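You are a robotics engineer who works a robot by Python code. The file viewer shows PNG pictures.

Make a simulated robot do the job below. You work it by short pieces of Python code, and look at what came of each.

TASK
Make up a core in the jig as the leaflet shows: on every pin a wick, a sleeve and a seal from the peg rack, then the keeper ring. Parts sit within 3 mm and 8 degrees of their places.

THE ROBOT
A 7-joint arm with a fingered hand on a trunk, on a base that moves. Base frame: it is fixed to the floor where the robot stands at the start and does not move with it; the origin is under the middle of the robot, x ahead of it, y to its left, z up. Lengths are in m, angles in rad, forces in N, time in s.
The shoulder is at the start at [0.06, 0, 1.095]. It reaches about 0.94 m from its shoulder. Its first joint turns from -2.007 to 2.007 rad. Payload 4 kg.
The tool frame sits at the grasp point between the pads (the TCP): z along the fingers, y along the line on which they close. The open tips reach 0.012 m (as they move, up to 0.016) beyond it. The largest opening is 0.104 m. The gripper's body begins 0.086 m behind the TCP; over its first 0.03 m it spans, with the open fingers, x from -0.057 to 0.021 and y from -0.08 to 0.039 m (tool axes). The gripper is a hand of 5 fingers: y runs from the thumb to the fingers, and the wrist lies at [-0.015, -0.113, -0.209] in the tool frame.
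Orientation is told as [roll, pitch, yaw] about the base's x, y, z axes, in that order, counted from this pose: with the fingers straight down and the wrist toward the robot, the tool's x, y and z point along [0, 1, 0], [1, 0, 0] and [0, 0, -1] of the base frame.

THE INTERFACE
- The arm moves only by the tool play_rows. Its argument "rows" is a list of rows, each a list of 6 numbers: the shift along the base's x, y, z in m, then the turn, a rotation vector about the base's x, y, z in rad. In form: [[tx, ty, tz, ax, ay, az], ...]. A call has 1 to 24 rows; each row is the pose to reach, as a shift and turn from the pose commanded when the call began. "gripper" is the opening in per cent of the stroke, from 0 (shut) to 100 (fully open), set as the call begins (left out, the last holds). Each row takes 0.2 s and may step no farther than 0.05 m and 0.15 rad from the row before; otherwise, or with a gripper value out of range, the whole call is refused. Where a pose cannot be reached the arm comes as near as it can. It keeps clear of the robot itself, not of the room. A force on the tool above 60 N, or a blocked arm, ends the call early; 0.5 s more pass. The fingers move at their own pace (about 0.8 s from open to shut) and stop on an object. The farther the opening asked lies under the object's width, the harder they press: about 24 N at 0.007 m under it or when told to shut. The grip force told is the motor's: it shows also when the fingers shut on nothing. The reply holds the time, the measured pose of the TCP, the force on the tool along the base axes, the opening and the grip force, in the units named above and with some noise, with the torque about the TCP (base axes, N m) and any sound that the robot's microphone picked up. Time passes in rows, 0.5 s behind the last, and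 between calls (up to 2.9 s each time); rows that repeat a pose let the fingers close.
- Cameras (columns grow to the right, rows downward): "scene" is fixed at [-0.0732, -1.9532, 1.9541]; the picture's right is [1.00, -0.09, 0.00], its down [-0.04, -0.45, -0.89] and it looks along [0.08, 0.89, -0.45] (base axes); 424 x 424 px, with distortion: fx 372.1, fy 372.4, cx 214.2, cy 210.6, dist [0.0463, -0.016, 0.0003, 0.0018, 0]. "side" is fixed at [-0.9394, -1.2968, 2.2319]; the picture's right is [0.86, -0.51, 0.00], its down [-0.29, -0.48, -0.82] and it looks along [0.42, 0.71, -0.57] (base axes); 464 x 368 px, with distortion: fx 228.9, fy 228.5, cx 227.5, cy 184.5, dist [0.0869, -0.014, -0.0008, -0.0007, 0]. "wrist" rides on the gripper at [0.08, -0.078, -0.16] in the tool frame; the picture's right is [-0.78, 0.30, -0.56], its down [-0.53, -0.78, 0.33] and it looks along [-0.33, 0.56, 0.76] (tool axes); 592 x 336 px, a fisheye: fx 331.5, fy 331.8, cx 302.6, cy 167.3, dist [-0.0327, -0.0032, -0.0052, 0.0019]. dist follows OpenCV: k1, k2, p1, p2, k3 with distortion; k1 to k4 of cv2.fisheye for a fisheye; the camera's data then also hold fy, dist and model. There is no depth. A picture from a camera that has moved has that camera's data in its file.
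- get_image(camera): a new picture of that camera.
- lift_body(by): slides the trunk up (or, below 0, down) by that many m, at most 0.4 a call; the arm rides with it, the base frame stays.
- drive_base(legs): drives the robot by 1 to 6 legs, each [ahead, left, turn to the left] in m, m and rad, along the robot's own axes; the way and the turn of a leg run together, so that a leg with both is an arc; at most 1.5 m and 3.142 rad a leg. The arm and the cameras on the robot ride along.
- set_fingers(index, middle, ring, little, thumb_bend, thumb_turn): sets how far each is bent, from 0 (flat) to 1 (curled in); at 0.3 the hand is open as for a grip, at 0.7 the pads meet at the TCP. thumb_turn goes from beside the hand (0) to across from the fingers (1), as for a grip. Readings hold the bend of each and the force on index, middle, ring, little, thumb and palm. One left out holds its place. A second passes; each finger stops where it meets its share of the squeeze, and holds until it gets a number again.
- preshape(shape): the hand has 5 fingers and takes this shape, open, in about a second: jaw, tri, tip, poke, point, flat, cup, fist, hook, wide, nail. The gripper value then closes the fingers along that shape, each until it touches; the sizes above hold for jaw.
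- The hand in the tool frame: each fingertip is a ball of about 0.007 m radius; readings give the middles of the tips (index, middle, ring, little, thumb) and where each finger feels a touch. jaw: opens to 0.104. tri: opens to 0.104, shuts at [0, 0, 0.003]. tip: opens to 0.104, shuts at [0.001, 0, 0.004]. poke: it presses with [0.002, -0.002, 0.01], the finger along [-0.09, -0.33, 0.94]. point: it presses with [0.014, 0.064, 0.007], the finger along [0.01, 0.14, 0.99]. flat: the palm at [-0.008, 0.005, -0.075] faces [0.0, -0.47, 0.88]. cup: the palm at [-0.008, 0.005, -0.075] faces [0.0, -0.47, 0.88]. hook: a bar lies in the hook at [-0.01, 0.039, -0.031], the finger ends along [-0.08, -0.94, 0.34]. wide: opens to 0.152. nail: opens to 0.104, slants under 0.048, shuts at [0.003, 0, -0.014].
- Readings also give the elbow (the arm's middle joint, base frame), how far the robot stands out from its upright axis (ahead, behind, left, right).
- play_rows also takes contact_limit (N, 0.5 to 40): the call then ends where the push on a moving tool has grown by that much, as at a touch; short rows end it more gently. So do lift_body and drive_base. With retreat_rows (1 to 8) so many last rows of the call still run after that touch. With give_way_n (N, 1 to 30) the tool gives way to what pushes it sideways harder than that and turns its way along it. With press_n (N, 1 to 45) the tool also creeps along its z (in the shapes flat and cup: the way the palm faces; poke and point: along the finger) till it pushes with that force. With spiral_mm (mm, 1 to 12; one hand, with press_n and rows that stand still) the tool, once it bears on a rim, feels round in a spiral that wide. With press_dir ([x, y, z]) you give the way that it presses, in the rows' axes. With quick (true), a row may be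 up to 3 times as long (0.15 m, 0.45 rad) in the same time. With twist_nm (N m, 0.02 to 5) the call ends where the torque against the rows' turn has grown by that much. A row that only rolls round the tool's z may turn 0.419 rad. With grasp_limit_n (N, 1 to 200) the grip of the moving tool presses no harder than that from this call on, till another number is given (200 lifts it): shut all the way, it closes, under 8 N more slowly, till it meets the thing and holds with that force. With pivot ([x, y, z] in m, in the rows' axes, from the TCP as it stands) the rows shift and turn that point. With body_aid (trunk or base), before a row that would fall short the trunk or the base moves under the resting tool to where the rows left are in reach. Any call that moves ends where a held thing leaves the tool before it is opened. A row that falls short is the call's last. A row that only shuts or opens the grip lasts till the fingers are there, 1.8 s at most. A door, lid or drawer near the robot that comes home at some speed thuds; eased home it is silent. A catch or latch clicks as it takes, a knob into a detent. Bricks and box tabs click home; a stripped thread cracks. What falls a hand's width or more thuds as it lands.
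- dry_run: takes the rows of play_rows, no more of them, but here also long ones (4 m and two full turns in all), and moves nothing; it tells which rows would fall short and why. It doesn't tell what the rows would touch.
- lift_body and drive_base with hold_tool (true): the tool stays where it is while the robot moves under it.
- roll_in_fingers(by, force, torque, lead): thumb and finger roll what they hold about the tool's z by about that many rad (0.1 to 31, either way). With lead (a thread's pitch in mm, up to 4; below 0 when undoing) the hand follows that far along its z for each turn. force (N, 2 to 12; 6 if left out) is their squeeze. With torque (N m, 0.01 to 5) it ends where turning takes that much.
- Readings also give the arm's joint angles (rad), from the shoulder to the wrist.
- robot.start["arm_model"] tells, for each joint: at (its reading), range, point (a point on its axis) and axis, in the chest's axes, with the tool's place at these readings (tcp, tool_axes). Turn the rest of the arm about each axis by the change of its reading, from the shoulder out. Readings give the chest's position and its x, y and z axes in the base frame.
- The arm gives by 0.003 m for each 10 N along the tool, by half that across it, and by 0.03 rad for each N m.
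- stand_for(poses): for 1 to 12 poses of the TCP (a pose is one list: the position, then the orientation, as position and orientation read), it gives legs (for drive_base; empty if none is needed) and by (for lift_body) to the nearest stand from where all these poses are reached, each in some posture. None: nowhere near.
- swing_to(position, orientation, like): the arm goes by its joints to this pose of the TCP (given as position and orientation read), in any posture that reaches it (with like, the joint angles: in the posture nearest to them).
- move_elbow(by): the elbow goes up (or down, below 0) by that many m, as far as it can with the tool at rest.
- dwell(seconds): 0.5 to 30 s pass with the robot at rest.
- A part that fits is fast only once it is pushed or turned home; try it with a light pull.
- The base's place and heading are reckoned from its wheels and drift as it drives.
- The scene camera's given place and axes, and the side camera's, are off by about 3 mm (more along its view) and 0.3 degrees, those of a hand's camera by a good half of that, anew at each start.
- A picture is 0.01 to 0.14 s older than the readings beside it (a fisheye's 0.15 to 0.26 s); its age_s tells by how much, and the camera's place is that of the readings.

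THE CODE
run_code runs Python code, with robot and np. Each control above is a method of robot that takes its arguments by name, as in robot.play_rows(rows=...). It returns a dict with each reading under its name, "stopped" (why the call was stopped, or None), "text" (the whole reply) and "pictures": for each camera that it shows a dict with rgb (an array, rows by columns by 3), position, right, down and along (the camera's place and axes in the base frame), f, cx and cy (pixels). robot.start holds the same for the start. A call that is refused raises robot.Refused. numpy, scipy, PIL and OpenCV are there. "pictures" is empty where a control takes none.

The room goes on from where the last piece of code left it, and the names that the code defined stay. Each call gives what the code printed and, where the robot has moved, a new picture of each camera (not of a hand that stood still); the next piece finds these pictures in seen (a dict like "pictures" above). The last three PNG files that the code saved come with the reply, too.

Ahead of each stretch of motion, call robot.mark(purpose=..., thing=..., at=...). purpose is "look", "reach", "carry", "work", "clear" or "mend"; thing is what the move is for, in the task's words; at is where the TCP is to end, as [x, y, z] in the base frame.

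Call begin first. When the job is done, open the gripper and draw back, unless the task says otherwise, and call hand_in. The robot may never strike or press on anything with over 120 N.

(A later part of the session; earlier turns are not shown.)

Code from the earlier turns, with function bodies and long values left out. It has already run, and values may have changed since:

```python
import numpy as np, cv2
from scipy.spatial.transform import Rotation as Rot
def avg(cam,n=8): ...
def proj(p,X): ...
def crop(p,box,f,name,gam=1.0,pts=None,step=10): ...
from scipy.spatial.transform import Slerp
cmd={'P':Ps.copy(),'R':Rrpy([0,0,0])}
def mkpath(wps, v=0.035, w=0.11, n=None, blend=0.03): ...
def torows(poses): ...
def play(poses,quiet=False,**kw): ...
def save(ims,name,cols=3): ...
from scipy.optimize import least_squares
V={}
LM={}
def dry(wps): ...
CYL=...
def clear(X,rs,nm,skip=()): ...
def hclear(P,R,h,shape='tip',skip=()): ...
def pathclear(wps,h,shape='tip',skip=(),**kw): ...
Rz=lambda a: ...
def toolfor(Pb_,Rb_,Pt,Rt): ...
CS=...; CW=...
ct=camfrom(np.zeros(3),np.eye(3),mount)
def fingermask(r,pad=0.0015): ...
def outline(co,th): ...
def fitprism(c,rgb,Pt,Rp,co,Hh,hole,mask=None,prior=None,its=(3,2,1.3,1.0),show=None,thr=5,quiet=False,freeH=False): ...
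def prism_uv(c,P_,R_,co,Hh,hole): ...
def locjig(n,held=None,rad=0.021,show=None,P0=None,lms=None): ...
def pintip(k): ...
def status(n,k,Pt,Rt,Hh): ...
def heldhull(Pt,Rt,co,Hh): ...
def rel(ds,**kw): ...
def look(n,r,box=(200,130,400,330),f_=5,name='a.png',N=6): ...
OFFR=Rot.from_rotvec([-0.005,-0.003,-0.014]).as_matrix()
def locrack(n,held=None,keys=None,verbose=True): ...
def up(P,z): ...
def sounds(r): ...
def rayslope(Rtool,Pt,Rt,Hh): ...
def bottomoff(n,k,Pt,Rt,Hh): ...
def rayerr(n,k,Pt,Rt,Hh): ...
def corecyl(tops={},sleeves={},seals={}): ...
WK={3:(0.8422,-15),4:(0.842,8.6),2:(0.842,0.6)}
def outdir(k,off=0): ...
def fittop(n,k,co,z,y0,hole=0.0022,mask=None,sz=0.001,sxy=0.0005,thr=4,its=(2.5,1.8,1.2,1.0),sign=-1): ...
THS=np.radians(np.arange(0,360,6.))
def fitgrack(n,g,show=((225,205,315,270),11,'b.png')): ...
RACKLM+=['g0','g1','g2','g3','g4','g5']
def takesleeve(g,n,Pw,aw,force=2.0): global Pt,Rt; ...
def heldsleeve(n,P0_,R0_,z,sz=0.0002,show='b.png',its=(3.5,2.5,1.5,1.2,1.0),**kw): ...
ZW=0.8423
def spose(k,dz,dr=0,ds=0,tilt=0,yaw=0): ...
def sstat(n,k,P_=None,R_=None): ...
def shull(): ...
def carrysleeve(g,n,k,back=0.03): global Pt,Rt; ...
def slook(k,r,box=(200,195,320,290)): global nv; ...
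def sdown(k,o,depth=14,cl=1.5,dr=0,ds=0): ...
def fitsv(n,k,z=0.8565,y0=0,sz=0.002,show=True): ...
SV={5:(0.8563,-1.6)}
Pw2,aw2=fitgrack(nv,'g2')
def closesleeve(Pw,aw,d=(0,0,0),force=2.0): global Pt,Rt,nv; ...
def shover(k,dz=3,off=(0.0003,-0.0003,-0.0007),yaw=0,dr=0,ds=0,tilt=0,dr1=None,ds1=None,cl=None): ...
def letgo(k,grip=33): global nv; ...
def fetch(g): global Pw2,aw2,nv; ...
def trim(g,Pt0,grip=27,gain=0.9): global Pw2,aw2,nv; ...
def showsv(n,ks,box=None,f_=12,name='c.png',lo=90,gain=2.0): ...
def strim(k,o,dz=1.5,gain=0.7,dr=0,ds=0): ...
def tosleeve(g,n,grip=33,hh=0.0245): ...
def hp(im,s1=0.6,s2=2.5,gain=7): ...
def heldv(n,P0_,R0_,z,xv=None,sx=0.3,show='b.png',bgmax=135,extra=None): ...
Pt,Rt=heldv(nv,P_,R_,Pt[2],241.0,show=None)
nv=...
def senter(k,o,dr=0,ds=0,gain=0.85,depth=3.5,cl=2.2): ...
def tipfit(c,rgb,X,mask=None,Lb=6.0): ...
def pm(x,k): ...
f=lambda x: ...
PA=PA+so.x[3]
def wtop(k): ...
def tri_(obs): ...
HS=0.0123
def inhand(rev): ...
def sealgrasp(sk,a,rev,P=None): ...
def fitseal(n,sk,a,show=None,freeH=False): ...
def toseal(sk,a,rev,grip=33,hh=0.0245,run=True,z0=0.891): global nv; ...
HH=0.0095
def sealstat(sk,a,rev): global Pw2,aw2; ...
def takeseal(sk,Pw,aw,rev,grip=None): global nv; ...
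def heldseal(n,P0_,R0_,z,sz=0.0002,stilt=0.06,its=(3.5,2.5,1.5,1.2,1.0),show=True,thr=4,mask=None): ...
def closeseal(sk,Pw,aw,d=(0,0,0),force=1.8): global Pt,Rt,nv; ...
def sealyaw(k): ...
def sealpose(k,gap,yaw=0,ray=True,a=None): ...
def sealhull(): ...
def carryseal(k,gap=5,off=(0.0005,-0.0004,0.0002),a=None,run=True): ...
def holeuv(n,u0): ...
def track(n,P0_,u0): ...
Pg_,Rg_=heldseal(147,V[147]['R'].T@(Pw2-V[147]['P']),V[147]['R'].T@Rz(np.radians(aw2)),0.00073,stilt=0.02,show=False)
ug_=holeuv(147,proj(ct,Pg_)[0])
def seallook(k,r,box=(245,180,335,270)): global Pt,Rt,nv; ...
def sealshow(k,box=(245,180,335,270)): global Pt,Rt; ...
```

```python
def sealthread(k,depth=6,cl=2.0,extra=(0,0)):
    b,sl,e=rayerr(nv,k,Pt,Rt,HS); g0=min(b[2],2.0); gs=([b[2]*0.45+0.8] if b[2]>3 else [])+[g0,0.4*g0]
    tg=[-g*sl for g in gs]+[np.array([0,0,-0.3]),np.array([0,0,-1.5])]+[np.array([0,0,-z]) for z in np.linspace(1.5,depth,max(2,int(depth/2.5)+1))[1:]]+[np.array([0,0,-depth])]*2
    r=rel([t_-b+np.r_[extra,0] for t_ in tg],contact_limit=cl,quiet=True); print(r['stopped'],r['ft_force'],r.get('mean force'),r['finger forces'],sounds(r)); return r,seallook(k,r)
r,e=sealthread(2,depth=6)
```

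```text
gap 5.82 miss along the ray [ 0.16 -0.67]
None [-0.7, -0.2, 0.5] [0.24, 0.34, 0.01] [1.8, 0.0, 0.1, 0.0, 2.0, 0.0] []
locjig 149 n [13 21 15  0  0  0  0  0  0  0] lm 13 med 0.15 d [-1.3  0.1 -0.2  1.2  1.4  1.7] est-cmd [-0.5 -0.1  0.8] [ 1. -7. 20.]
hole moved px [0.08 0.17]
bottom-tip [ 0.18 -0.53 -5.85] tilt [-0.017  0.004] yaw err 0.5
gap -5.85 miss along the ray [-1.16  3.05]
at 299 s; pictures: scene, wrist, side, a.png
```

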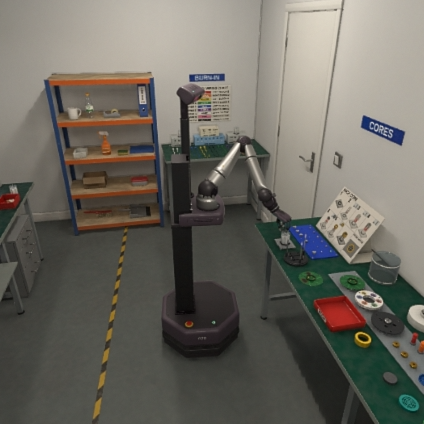

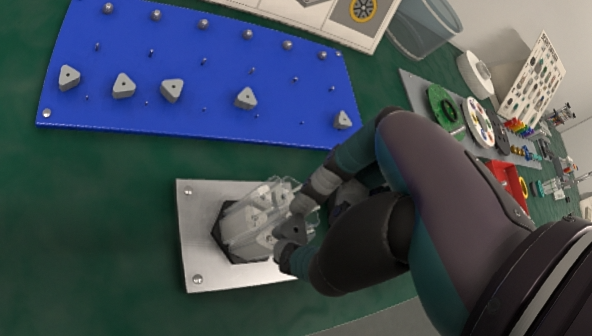

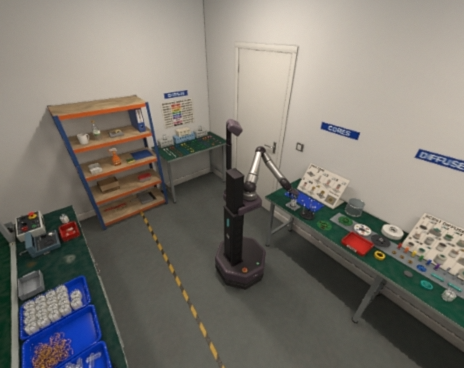

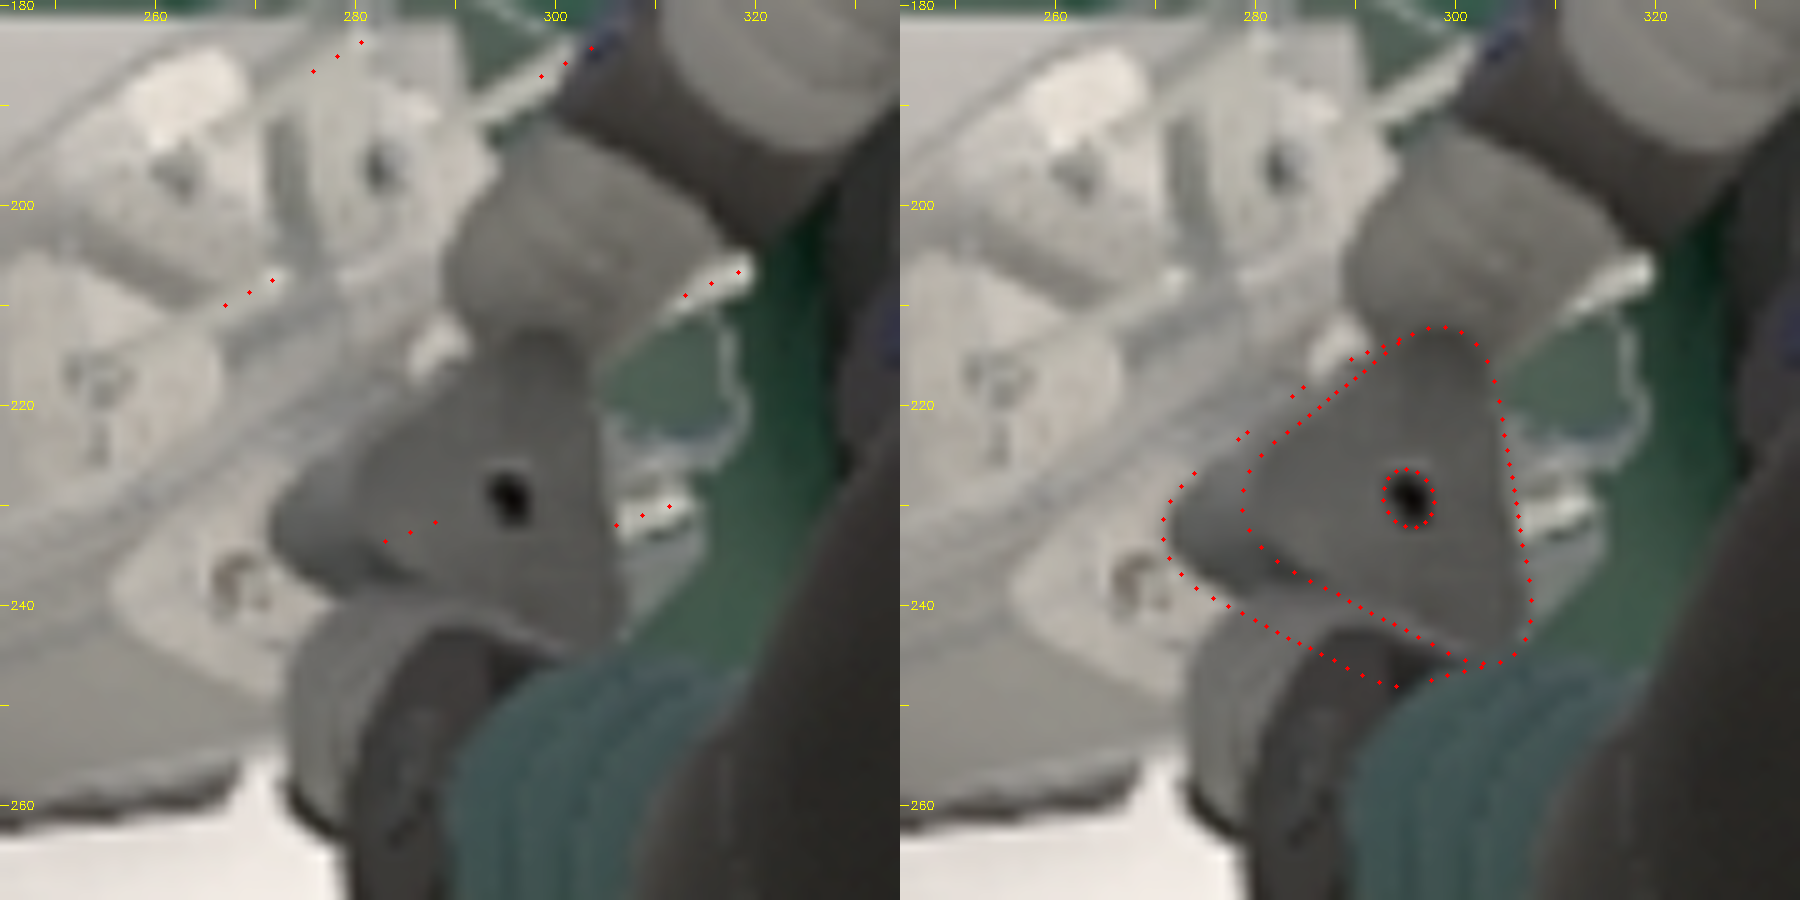

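```python
b=bottomoff(nv,2,Pt,Rt,HS); lat=-0.6*b*[1,1,0]
r=rel([lat+[0,0,-z-b[2]] for z in(8.5,11,12.2,13.2,14.2,15.2,16.2,17,17,17)],contact_limit=1.8,quiet=True); print(r['stopped'],r['ft_force'],r.get('mean force'),r['finger forces'],sounds(r)); e=seallook(2,r)
```

```text
None [0.1, 1.2, 0.7] [0.22, 0.84, 0.62] [3.6, 0.1, 0.1, 0.1, 2.2, 0.0] []
locjig 150 n [13 21 14  0  0  0  0  0  0  0] lm 12 med 0.18 d [0.1 0.1 0.4 0.5 0.5 1.3] est-cmd [-0.5 -0.3  1.1] [ 1. -8. 21.]
hole moved px [-0.14  0.1 ]
bottom-tip [  0.1   -0.25 -16.72] tilt [-0.018  0.005] yaw err 0.5
gap -16.72 miss along the ray [-3.78  9.98]
at 302 s; pictures: scene, wrist, side, a.png
```

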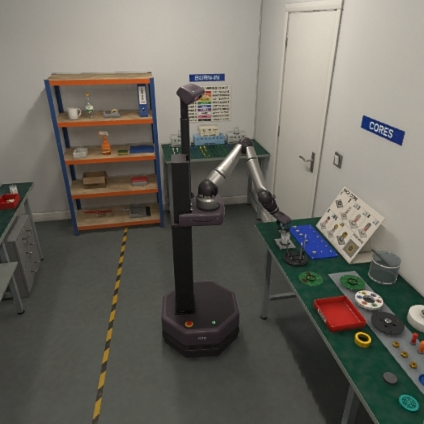

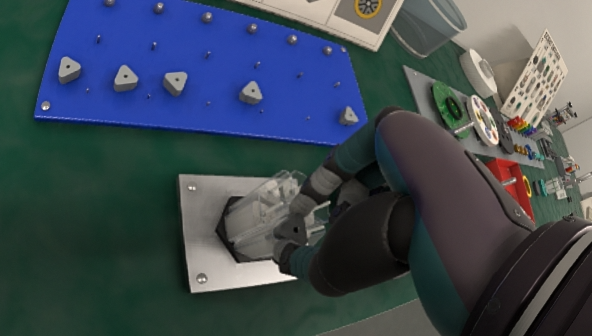

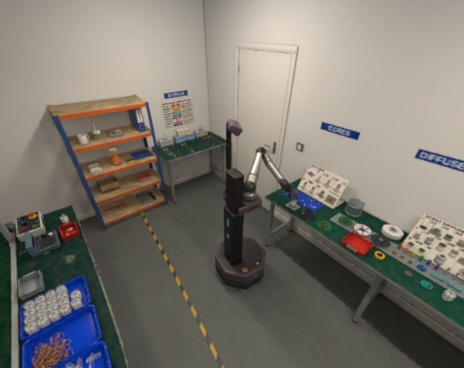

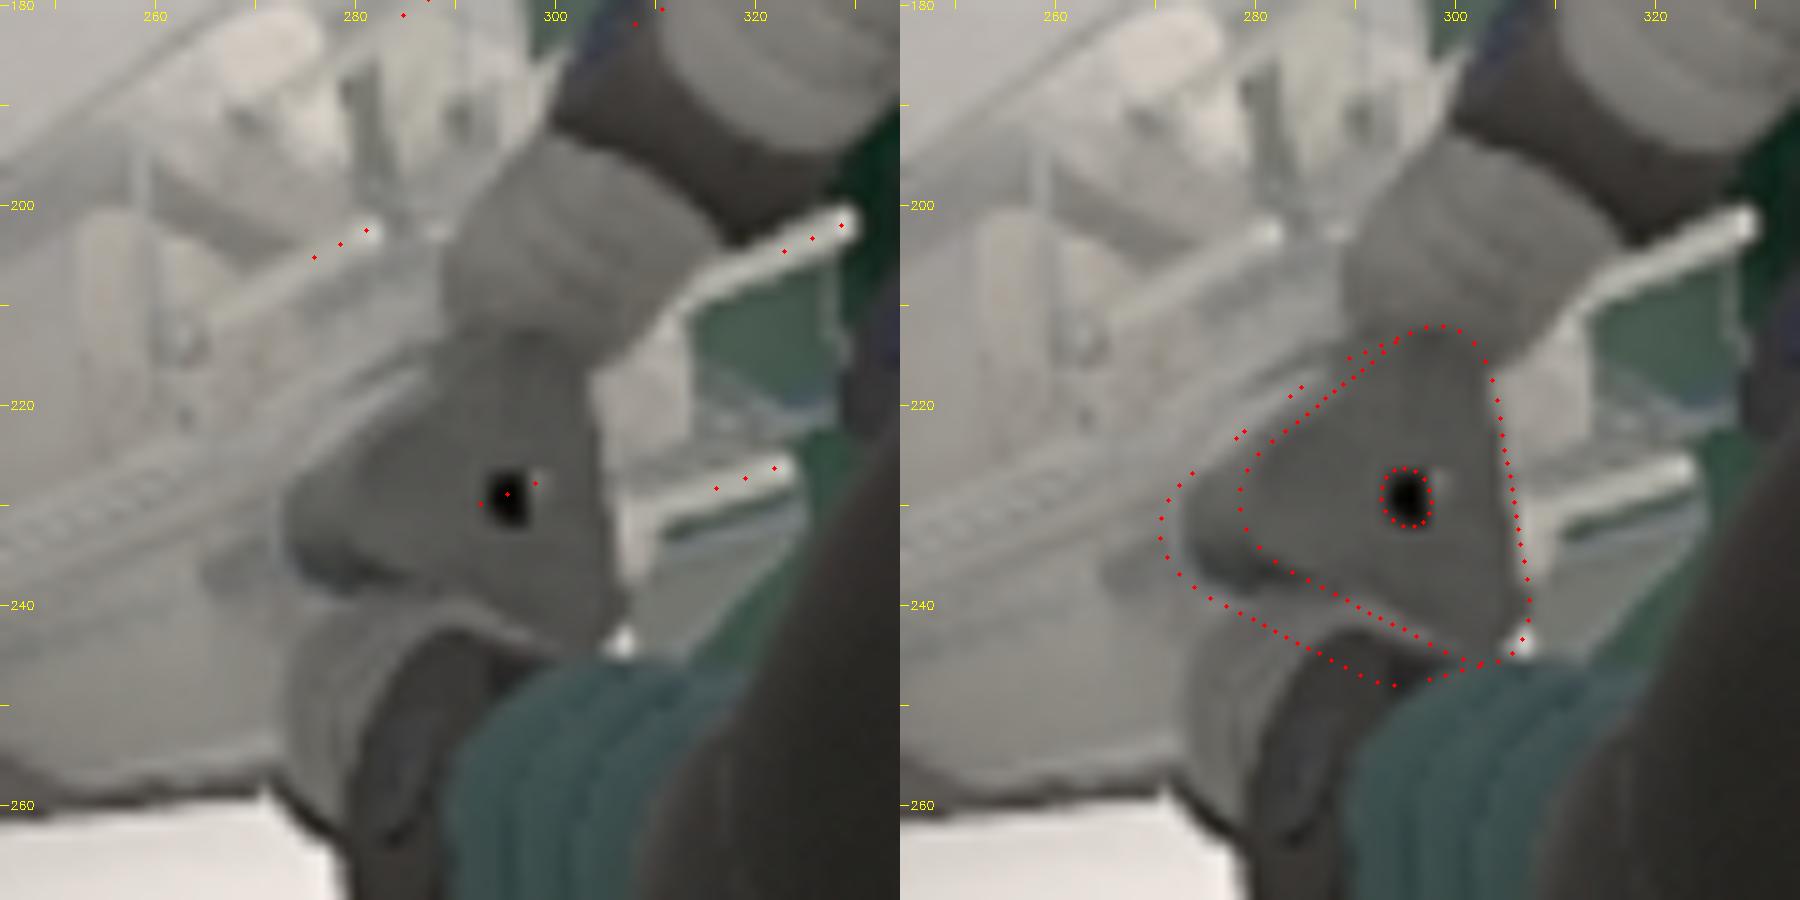

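```python
robot.mark(purpose='work',thing='seal',at=[float(x) for x in cmd['P']-[0,0,0.0018]])
r=rel([(0,-0.2,-z) for z in(0.6,1.2,1.8,1.8,1.8)],contact_limit=3.5,quiet=True); print(r['stopped'],r['ft_force'],r.get('mean force'),r['finger forces'],sounds(r),r['fingertips'][0],r['fingertips'][4]); e=seallook(2,r)
```

```text
None [-1.2, 2.7, 2.6] [-0.15, 2.32, 3.06] [5.4, 0.0, 0.1, 0.0, 2.8, 0.0] [] [0.0013, 0.0132, 0.0043] [0.0004, -0.0163, 0.003]
locjig 151 n [13 21 14  0  0  0  0  0  0  0] lm 12 med 0.13 d [-1.1  0.7  0.1  3.2  1.7  2. ] est-cmd [ 0.2 -0.5  2. ] [ 2. -9. 21.]
hole moved px [-0.08  0.11]
bottom-tip [  0.81  -0.69 -17.56] tilt [-0.019  0.003] yaw err 0.5
gap -17.56 miss along the ray [-3.27 10.02]
at 303 s; pictures: scene, wrist, side, a.png
```

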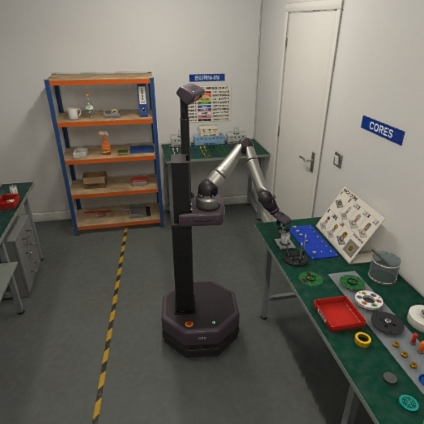

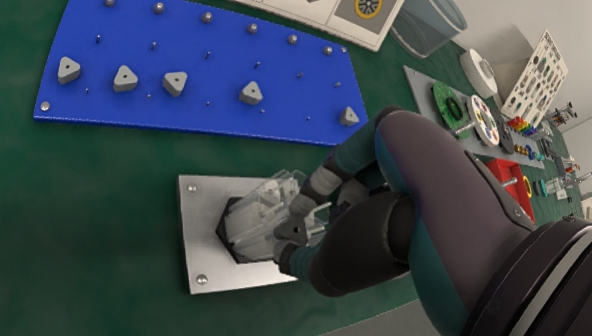

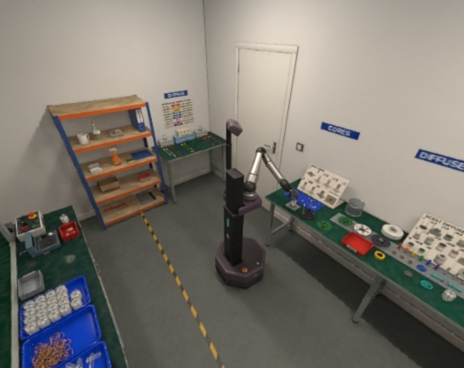

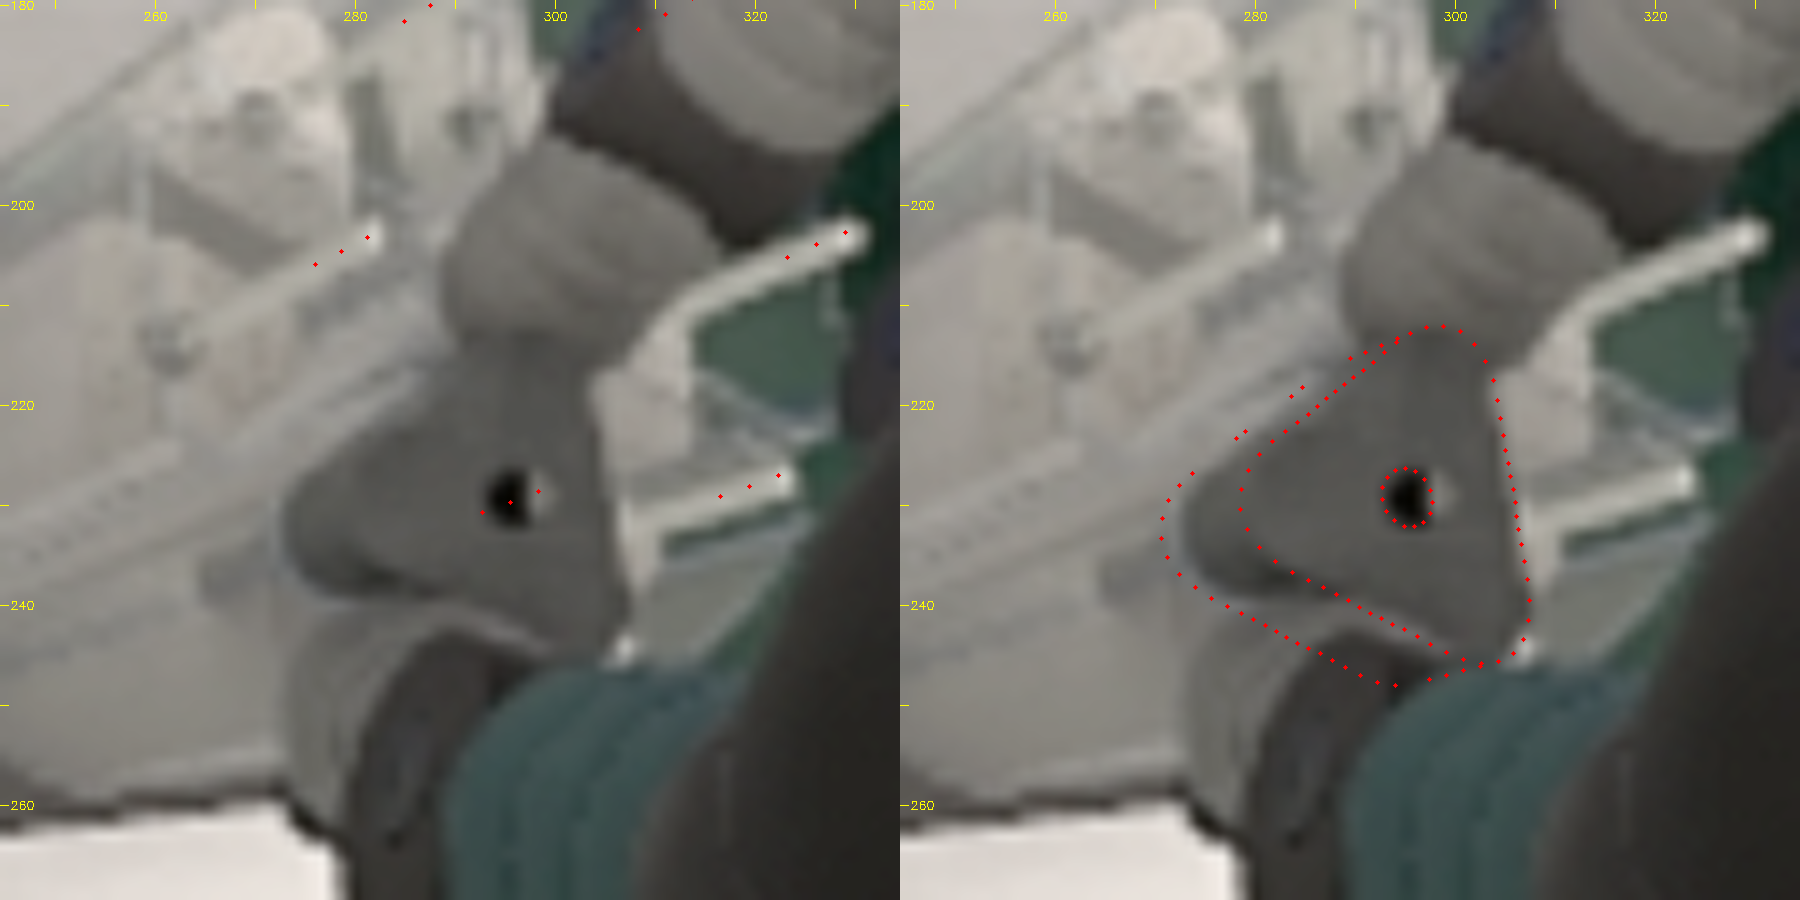

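```python
r=rel([(-0.2,0.4,1.5),(-0.3,0.5,3.0),(-0.3,0.5,3.6),(-0.3,0.5,3.6),(-0.3,0.5,3.6)],contact_limit=6,quiet=True); print(r['stopped'],r['ft_force'],r.get('mean force'),r['finger forces'],sounds(r),r['fingertips'][0],r['fingertips'][4]); e=seallook(2,r)
```

```text
None [0.5, 0.7, 0.2] [-0.39, 1.13, -0.49] [2.6, 0.0, 0.0, 0.1, 2.0, 0.0] [] [0.0008, 0.0145, 0.0036] [0.0004, -0.0163, 0.003]
locjig 152 n [13 21 14  0  0  0  0  0  0  0] lm 12 med 0.17 d [-1.2 -1.2  0.2 -1.   0.5 -0. ] est-cmd [-0.5 -0.6 -0.1] [-0. -7. 19.]
hole moved px [-0.37  0.18]
bottom-tip [ -0.27  -0.13 -16.11] tilt [-0.017  0.006] yaw err 0.5
gap -16.11 miss along the ray [-3.98  9.74]
at 305 s; pictures: scene, wrist, side, a.png
```

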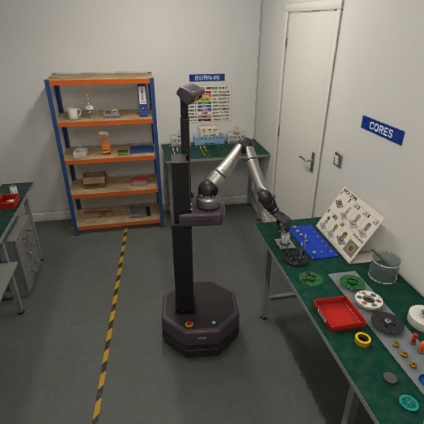

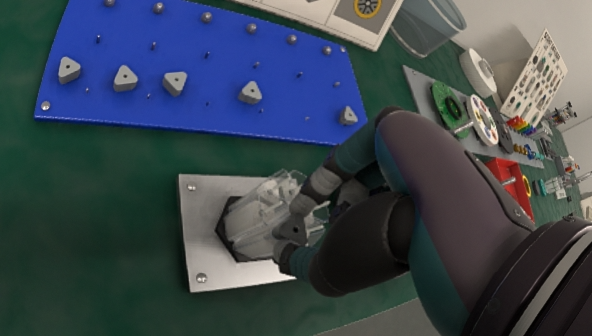

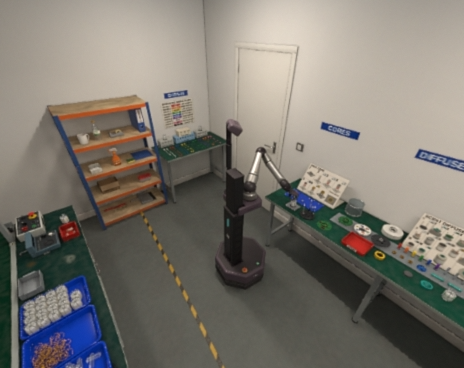

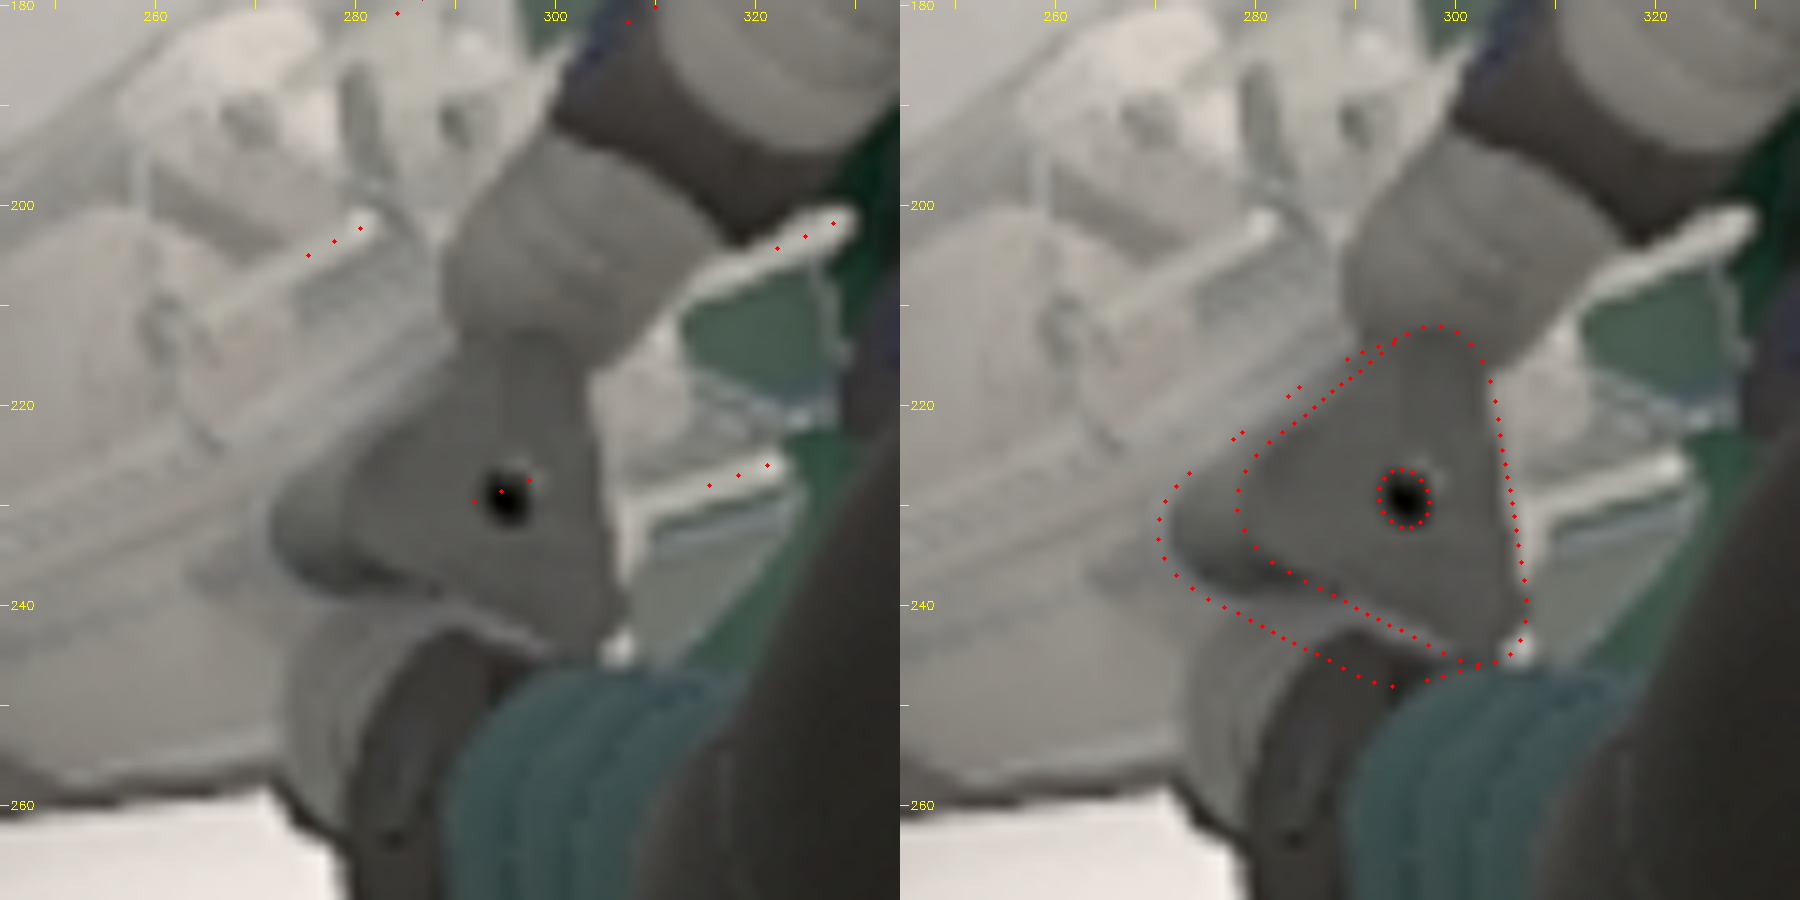

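```python
def fitsealon(n,k,z=0.8638,y0=0,sz=0.002,show=True,mask=None,its=(3,2,1.3,1.0)):
    c=V[n]['c']; X=np.r_[pintip(k)[:2],z]; m=fingermask(V[n]['r'],0.001) if mask is None else mask.copy(); m=np.where(m>0,1,0).astype(np.uint8)
    for j in range(6):
        u=proj(c,[np.r_[pintip(j)[:2],z],pintip(j)]); cv2.line(m,tuple((u[0]*16).astype(int)),tuple((u[1]*16).astype(int)),1,5,8,4)
    pr=lambda P_,R_:[R_[0,2]/0.004,R_[1,2]/0.004,(P_[2]-z)/sz,(P_[0]-X[0])/0.0004,(P_[1]-X[1])/0.0004]; u=proj(c,X)[0].astype(int)
    P_,R_=fitprism(c,c['rgb'],X,Rz(np.radians(sealyaw(k)+y0)),CS,0.0078,0,mask=m,prior=pr,its=its,thr=4,show=((u[0]-35,u[1]-28,u[0]+30,u[1]+28),14,'b.png') if show else None)
    ye=(np.degrees(np.arctan2(R_[1,0],R_[0,0]))-sealyaw(k)+60)%120-60
    print('seal',k,'z',round(P_[2],4),'off rad,tan',np.round([(P_-X)@outdir(k)*1e3,(P_-X)@outdir(k,90)*1e3],2),'yaw',round(ye,1)); return P_[2],ye
def letseal(k,grip=24,rise=12,refit=True):
    global nv
    robot.mark(purpose='clear',thing='seal',at=[float(x) for x in cmd['P']+[0,0,rise*1e-3]])
    r=rel([(0,0,0),(0,0,0.3)]+[(0,0,z) for z in(rise*0.35,rise*0.75,rise,rise,rise)],gripper=grip,quiet=True); print(r['stopped'],r['opening'],r['finger forces'],sounds(r))
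    nv+=1; look(nv,r,box=(220,175,340,285),f_=9,N=8); locjig(nv,rad=0.029); return r
robot.mark(purpose='clear',thing='seal',at=[float(x) for x in cmd['P']+[0,0,0.022]])
r=rel([(0,0.3,1.3)]*2,quiet=True); print(r['finger forces'])
r=letseal(2,rise=21); fitsealon(nv,2)
```

```text
[1.9, 0.0, 0.1, 0.1, 1.5, 0.0]
None 0.0222 [0.1, 0.0, 0.0, 0.0, 0.0, 0.0] []
locjig 153 n [13 21 15  0  0  0  0  0  0  0] lm 14 med 0.21 d [-1.   0.5  0.3  0.7  2.9  0.6] est-cmd [-0.2 -0.2  0.2] [ 1. -7. 19.]
n [18 16 18  0  0] med px 0.15 bias [-0.  0.] H 7.8 sd [ 0.15  0.34  0.61  4.18  4.43 14.63]
seal 2 z 0.8639 off rad,tan [-0.36 -0.11] yaw 0.1
at 308 s; pictures: scene, wrist, side, a.png, b.png
```

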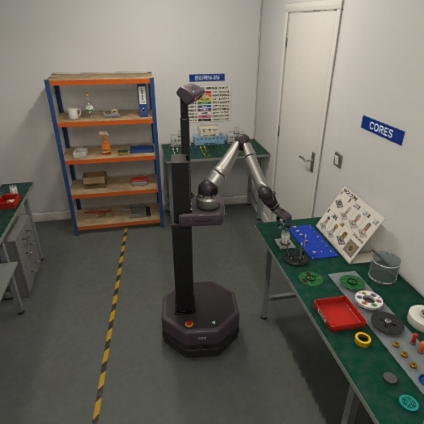

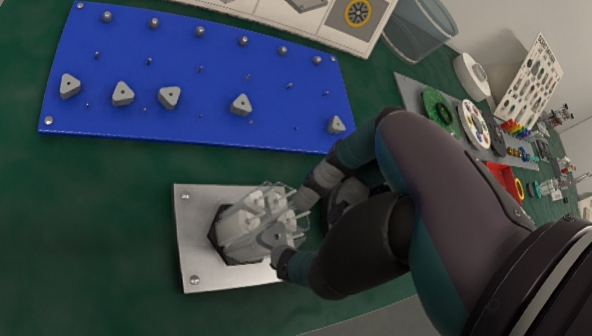

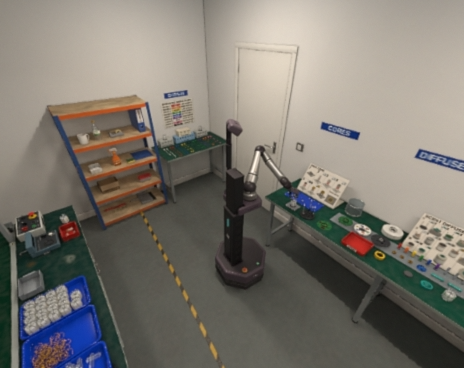

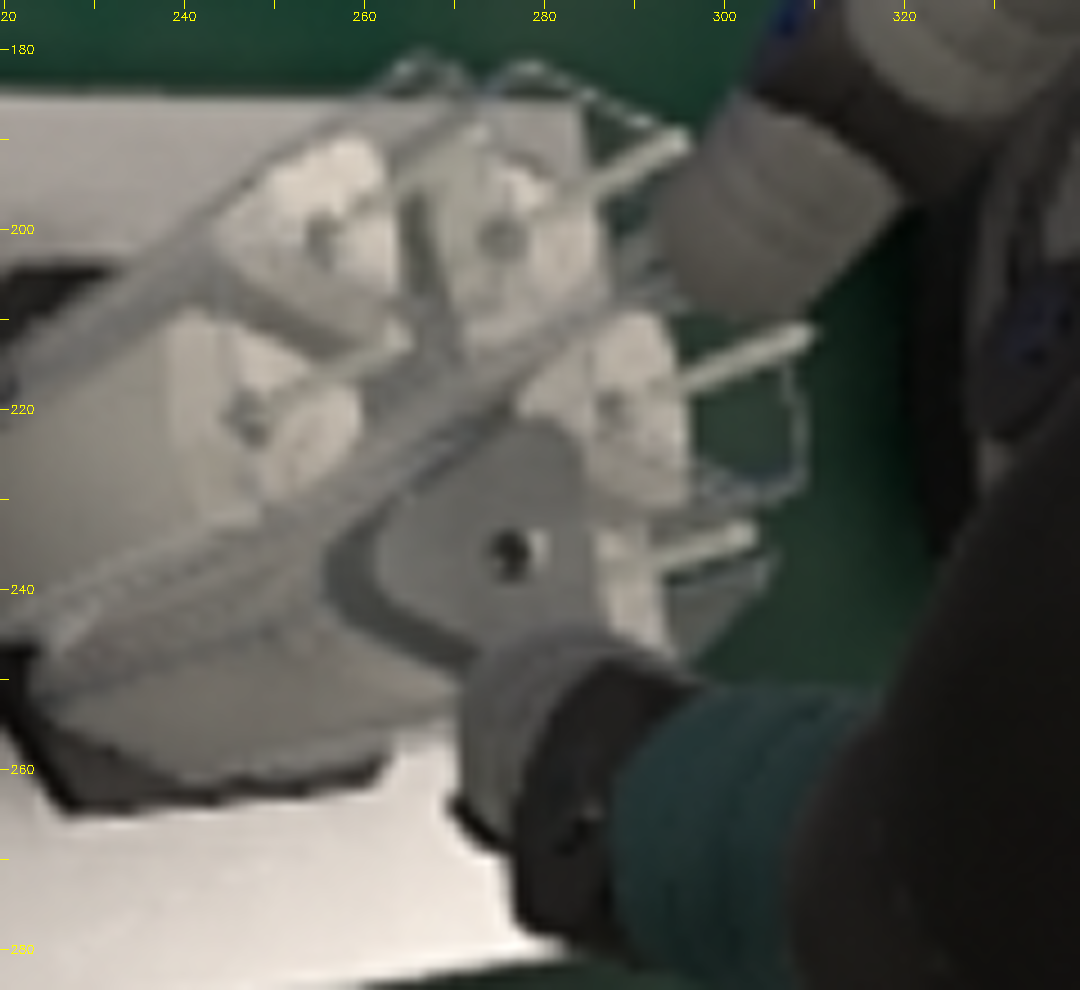

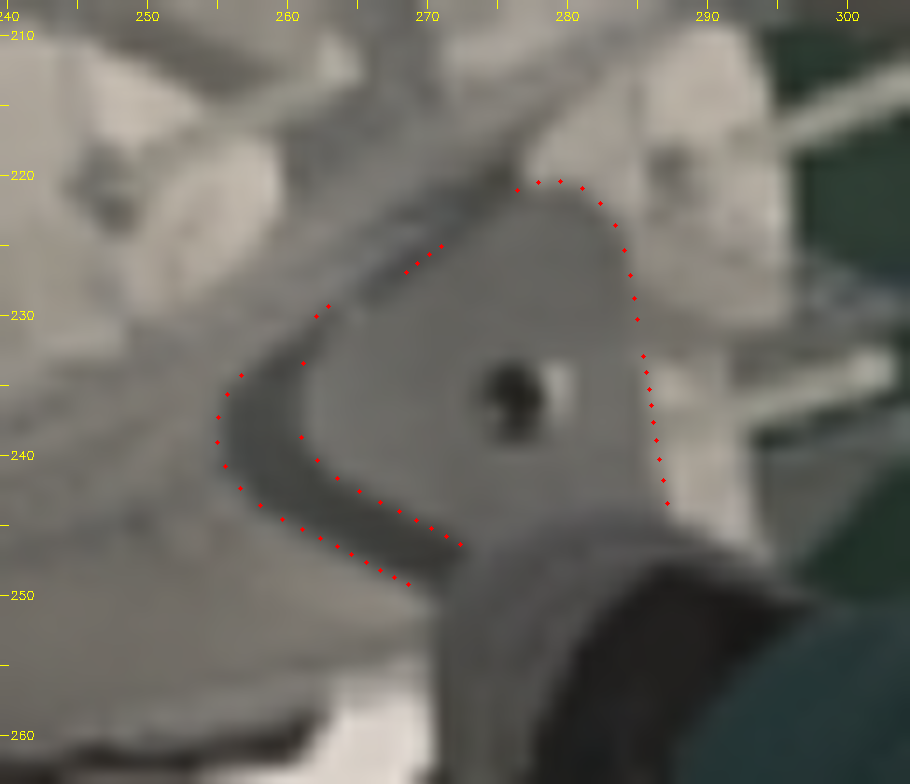

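```python
SL={2:(0.8639,0.1)}
def sealcyl():
    corecyl(WK,SV)
    for k_ in [k_ for k_ in CYL if k_.startswith('S')]: CYL.pop(k_)
    for k_,(z,ye) in SL.items():
        CYL['S%d'%k_]=(pintip(k_)[:2],0.0077,z)
        for j in range(3):
            a_=np.radians(sealyaw(k_)+ye+120*j); CYL['S%d%s'%(k_,'abc'[j])]=(pintip(k_)[:2]+0.0073*np.array([np.cos(a_),np.sin(a_)]),0.004,z)
sealcyl()
for k in (0,1,3,4,5):
    f=fittop(nv,k,CW,ZW,WK[k][1],sz=0.0004); print(k,f and (round(f['yaw'],1),f['n']))
print(V[nv]['r']['joint angles'],V[nv]['r']['text'].split('\n')[-7:-4])
for nm,P_,y in (('pin4 N',pintip(4),96.6),('pin1 N',pintip(1),-83.4),('pin4 R',pintip(4),-83.4),('pin1 R',pintip(1),96.6),('s2 81',LM['s2'],81),('s0 -79',LM['s0'],-79),('s1 83',LM['s1'],83),('s3 -65',LM['s3'],-65.5),('s5 -52',LM['s5'],-52),('s0 101',LM['s0'],101)):
    R_=toolfor(P_,Rz(np.radians(y)),*inhand(False))[1]; P_=np.r_[P_[:2],P_[2]+0.005]
    ps=mkpath([(P_,R_)],n=20); rr=robot.dry_run(rows=torows(ps)); print(nm,rr['text'][:200].replace('\n',' | '),hclear(P_,R_,0.02,skip=['table','jig']+[k for k in CYL if k[0] in 'sSGWu' or k.startswith('pin')])[:2])
print([ (j['at'],j['range']) for j in robot.start['arm_model']['joints']] if 'joints' in robot.start['arm_model'] else robot.start['arm_model'].keys())
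```

```text
0 (np.float64(-0.8), 54)
1 (np.float64(0.3), 65)
3 (np.float64(7.1), 17)
4 (np.float64(-1.6), 55)
5 (np.float64(5.5), 48)
[-0.649, 0.88, -1.147, 2.176, -1.11, -0.586, 1.663] ['elbow: [0.2755, 0.1651, 1.314]', "joints allow a turn about the tool's z of: [0.349, -6.109]", 'trunk travel left (down, up): [-0.671, 0.319]']
pin4 N every row is in reach | fingertips at the last pose, as now bent (base frame): [[0.5, -0.132, 0.87], [0.512, -0.155, 0.922], [0.529, -0.156, 0.93], [0.54, -0.156, 0.936], [0.506, -0.172, 0.872]] [(63.5, 'post1', 'wrist'), (74.8, 'post2', 'wrist')]
pin1 N every row is in reach | fingertips at the last pose, as now bent (base frame): [[0.502, -0.137, 0.87], [0.49, -0.114, 0.922], [0.473, -0.113, 0.93], [0.462, -0.114, 0.936], [0.497, -0.097, 0.872]] [(117.2, 'fix', 'f1'), (117.2, 'fix0', 'f1')]
pin4 R every row is in reach | fingertips at the last pose, as now bent (base frame): [[0.506, -0.172, 0.87], [0.494, -0.149, 0.922], [0.477, -0.148, 0.93], [0.466, -0.149, 0.936], [0.501, -0.132, 0.872]] [(86.4, 'post2', 'curl'), (88.1, 'post1', 'f3')]
pin1 R every row is in reach | fingertips at the last pose, as now bent (base frame): [[0.497, -0.097, 0.87], [0.508, -0.12, 0.922], [0.525, -0.121, 0.93], [0.537, -0.121, 0.936], [0.502, -0.137, 0.872]] [(87.1, 'post1', 'wrist'), (96.5, 'post2', 'wrist')]
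s2 81 every row is in reach | fingertips at the last pose, as now bent (base frame): [[0.621, -0.041, 0.799], [0.626, -0.067, 0.851], [0.642, -0.072, 0.859], [0.653, -0.075, 0.866], [0.615, -0.081, 0.801]] [(88.5, 'post1', 'wrist'), (103.8, 'leaflet', 'curl')]
s0 -79 every row is in reach | fingertips at the last pose, as now bent (base frame): [[0.612, 0.016, 0.799], [0.598, 0.038, 0.851], [0.581, 0.038, 0.859], [0.57, 0.036, 0.866], [0.603, 0.055, 0.801]] [(126.5, 'leaflet', 'cam'), (234.9, 'fix0', 'curl')]
s1 83 every row is in reach | fingertips at the last pose, as now bent (base frame): [[0.612, 0.003, 0.799], [0.618, -0.022, 0.851], [0.634, -0.027, 0.859], [0.645, -0.029, 0.866], [0.607, -0.036, 0.801]] [(107.9, 'leaflet', 'curl'), (121.6, 'post1', 'wrist')]
s3 -65 every row is in reach | fingertips at the last pose, as now bent (base frame): [[0.636, -0.152, 0.799], [0.618, -0.133, 0.851], [0.601, -0.138, 0.859], [0.591, -0.142, 0.866], [0.619, -0.116, 0.801]] [(83.8, 'fix0', 'curl'), (84.7, 'fix', 'curl')]
s5 -52 every row is in reach | fingertips at the last pose, as now bent (base frame): [[0.648, -0.271, 0.799], [0.626, -0.257, 0.851], [0.611, -0.266, 0.859], [0.602, -0.272, 0.866], [0.623, -0.24, 0.801]] [(8.5, 'post1', 'palm'), (28.2, 'post1b', 'curl')]
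s0 101 every row is in reach | fingertips at the last pose, as now bent (base frame): [[0.603, 0.055, 0.799], [0.617, 0.033, 0.851], [0.634, 0.034, 0.859], [0.645, 0.035, 0.866], [0.612, 0.016, 0.801]] [(110.6, 'leaflet', 'curl'), (181.0, 'post1', 'wrist')]
dict_keys(['at', 'range', 'point', 'axis', 'slides', 'tcp', 'tool_axes'])
at 308 s; pictures: scene, wrist, side
```

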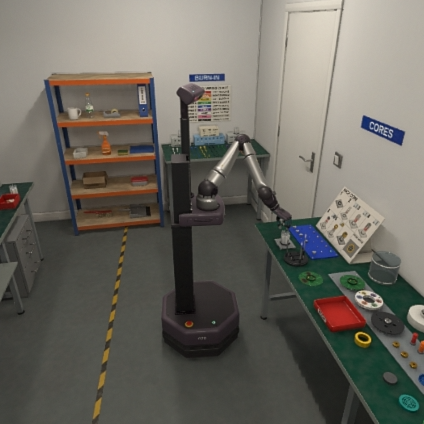

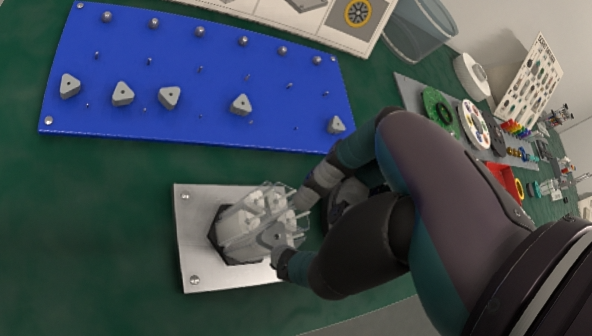

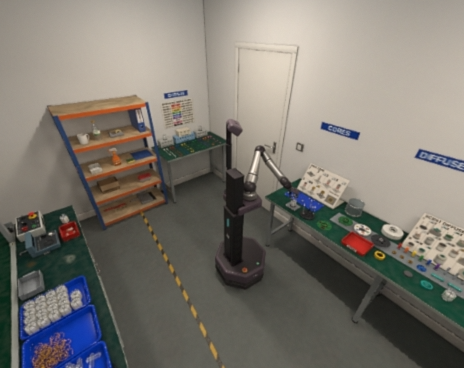

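```python
W=avg('wrist',16); V[nv]['W']=W; V[nv]['c']['rgb']=W['rgb']
def sealmask(n,m=None):
    m=fingermask(V[n]['r'],0.0008) if m is None else m
    for k_,(z,ye) in SL.items():
        p_=outline(CS*1.08,THS)[0]@Rz(np.radians(sealyaw(k_)+ye)).T+np.r_[pintip(k_)[:2],z]; u=proj(V[n]['c'],np.vstack([p_,p_-[0,0,0.012]])); cv2.fillConvexPoly(m,cv2.convexHull(np.round(u).astype(np.int32)),1)
    return m
def wicks(n,m=None,name='a.png',ks=range(6)):
    m=sealmask(n,m); pts=[]; out={}
    for k in ks:
        if k in SL: continue
        f=fittop(n,k,CW,ZW,WK[k][1],sz=0.0004,mask=m,sxy=0.0007)
        if f: out[k]=f['yaw']; pts.append(f['pts']); print('wick',k,round(f['yaw'],1),'+-',round(f['sd'],1),'n',f['n'],'rad,tan',np.round([f['d']@outdir(k),f['d']@outdir(k,90)],2))
    if name and pts:
        pts=np.vstack(pts); box=tuple(int(x) for x in np.r_[pts.min(0)-6,pts.max(0)+8]); im=np.clip((V[n]['W']['rgb'].astype(float)-70)*2,0,255).astype(np.uint8); save([crop(im,box,13,None),crop(im,box,13,None,pts=pts)],name,cols=2)
    return out
for n_ in (148,149,150,152):
    m=fingermask(V[n_]['r'],0.0008); cv2.fillConvexPoly(m,cv2.convexHull(np.round(sealhull()).astype(np.int32)),1); print(n_); wicks(n_,m,name=None)
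print(nv); wicks(nv)
```

```text
148
wick 0 -1.3 +- 0.8 n 55 rad,tan [-0.78  0.02]
wick 1 2.1 +- 0.7 n 64 rad,tan [-0.72  0.21]
wick 4 6.2 +- 2.1 n 14 rad,tan [-0.69 -0.12]
wick 5 -0.1 +- 1.0 n 44 rad,tan [-0.72 -0.04]
149
wick 0 -0.6 +- 0.8 n 55 rad,tan [-0.82 -0.01]
wick 1 3.0 +- 0.9 n 64 rad,tan [-0.88  0.08]
wick 5 0.5 +- 1.3 n 45 rad,tan [-0.59  0.02]
150
wick 0 0.1 +- 0.7 n 53 rad,tan [-0.86 -0.11]
wick 1 1.2 +- 1.3 n 46 rad,tan [-0.97  0.01]
wick 4 -4.9 +- 2.2 n 20 rad,tan [-0.35 -0.09]
wick 5 1.9 +- 1.7 n 25 rad,tan [-0.48  0.19]
152
wick 0 -1.4 +- 0.9 n 54 rad,tan [-0.67 -0.09]
wick 1 3.3 +- 1.4 n 34 rad,tan [-0.59 -0.35]
wick 4 7.5 +- 3.2 n 16 rad,tan [-0.61 -0.29]
wick 5 5.2 +- 2.1 n 23 rad,tan [-0.52  0.03]
153
wick 0 -0.7 +- 0.7 n 54 rad,tan [-0.8   0.05]
wick 1 0.2 +- 0.9 n 64 rad,tan [-0.6  -0.14]
wick 4 -1.9 +- 0.8 n 49 rad,tan [-0.57 -0.28]
wick 5 5.6 +- 0.9 n 49 rad,tan [-0.89 -0.22]
at 308 s; pictures: a.png
```

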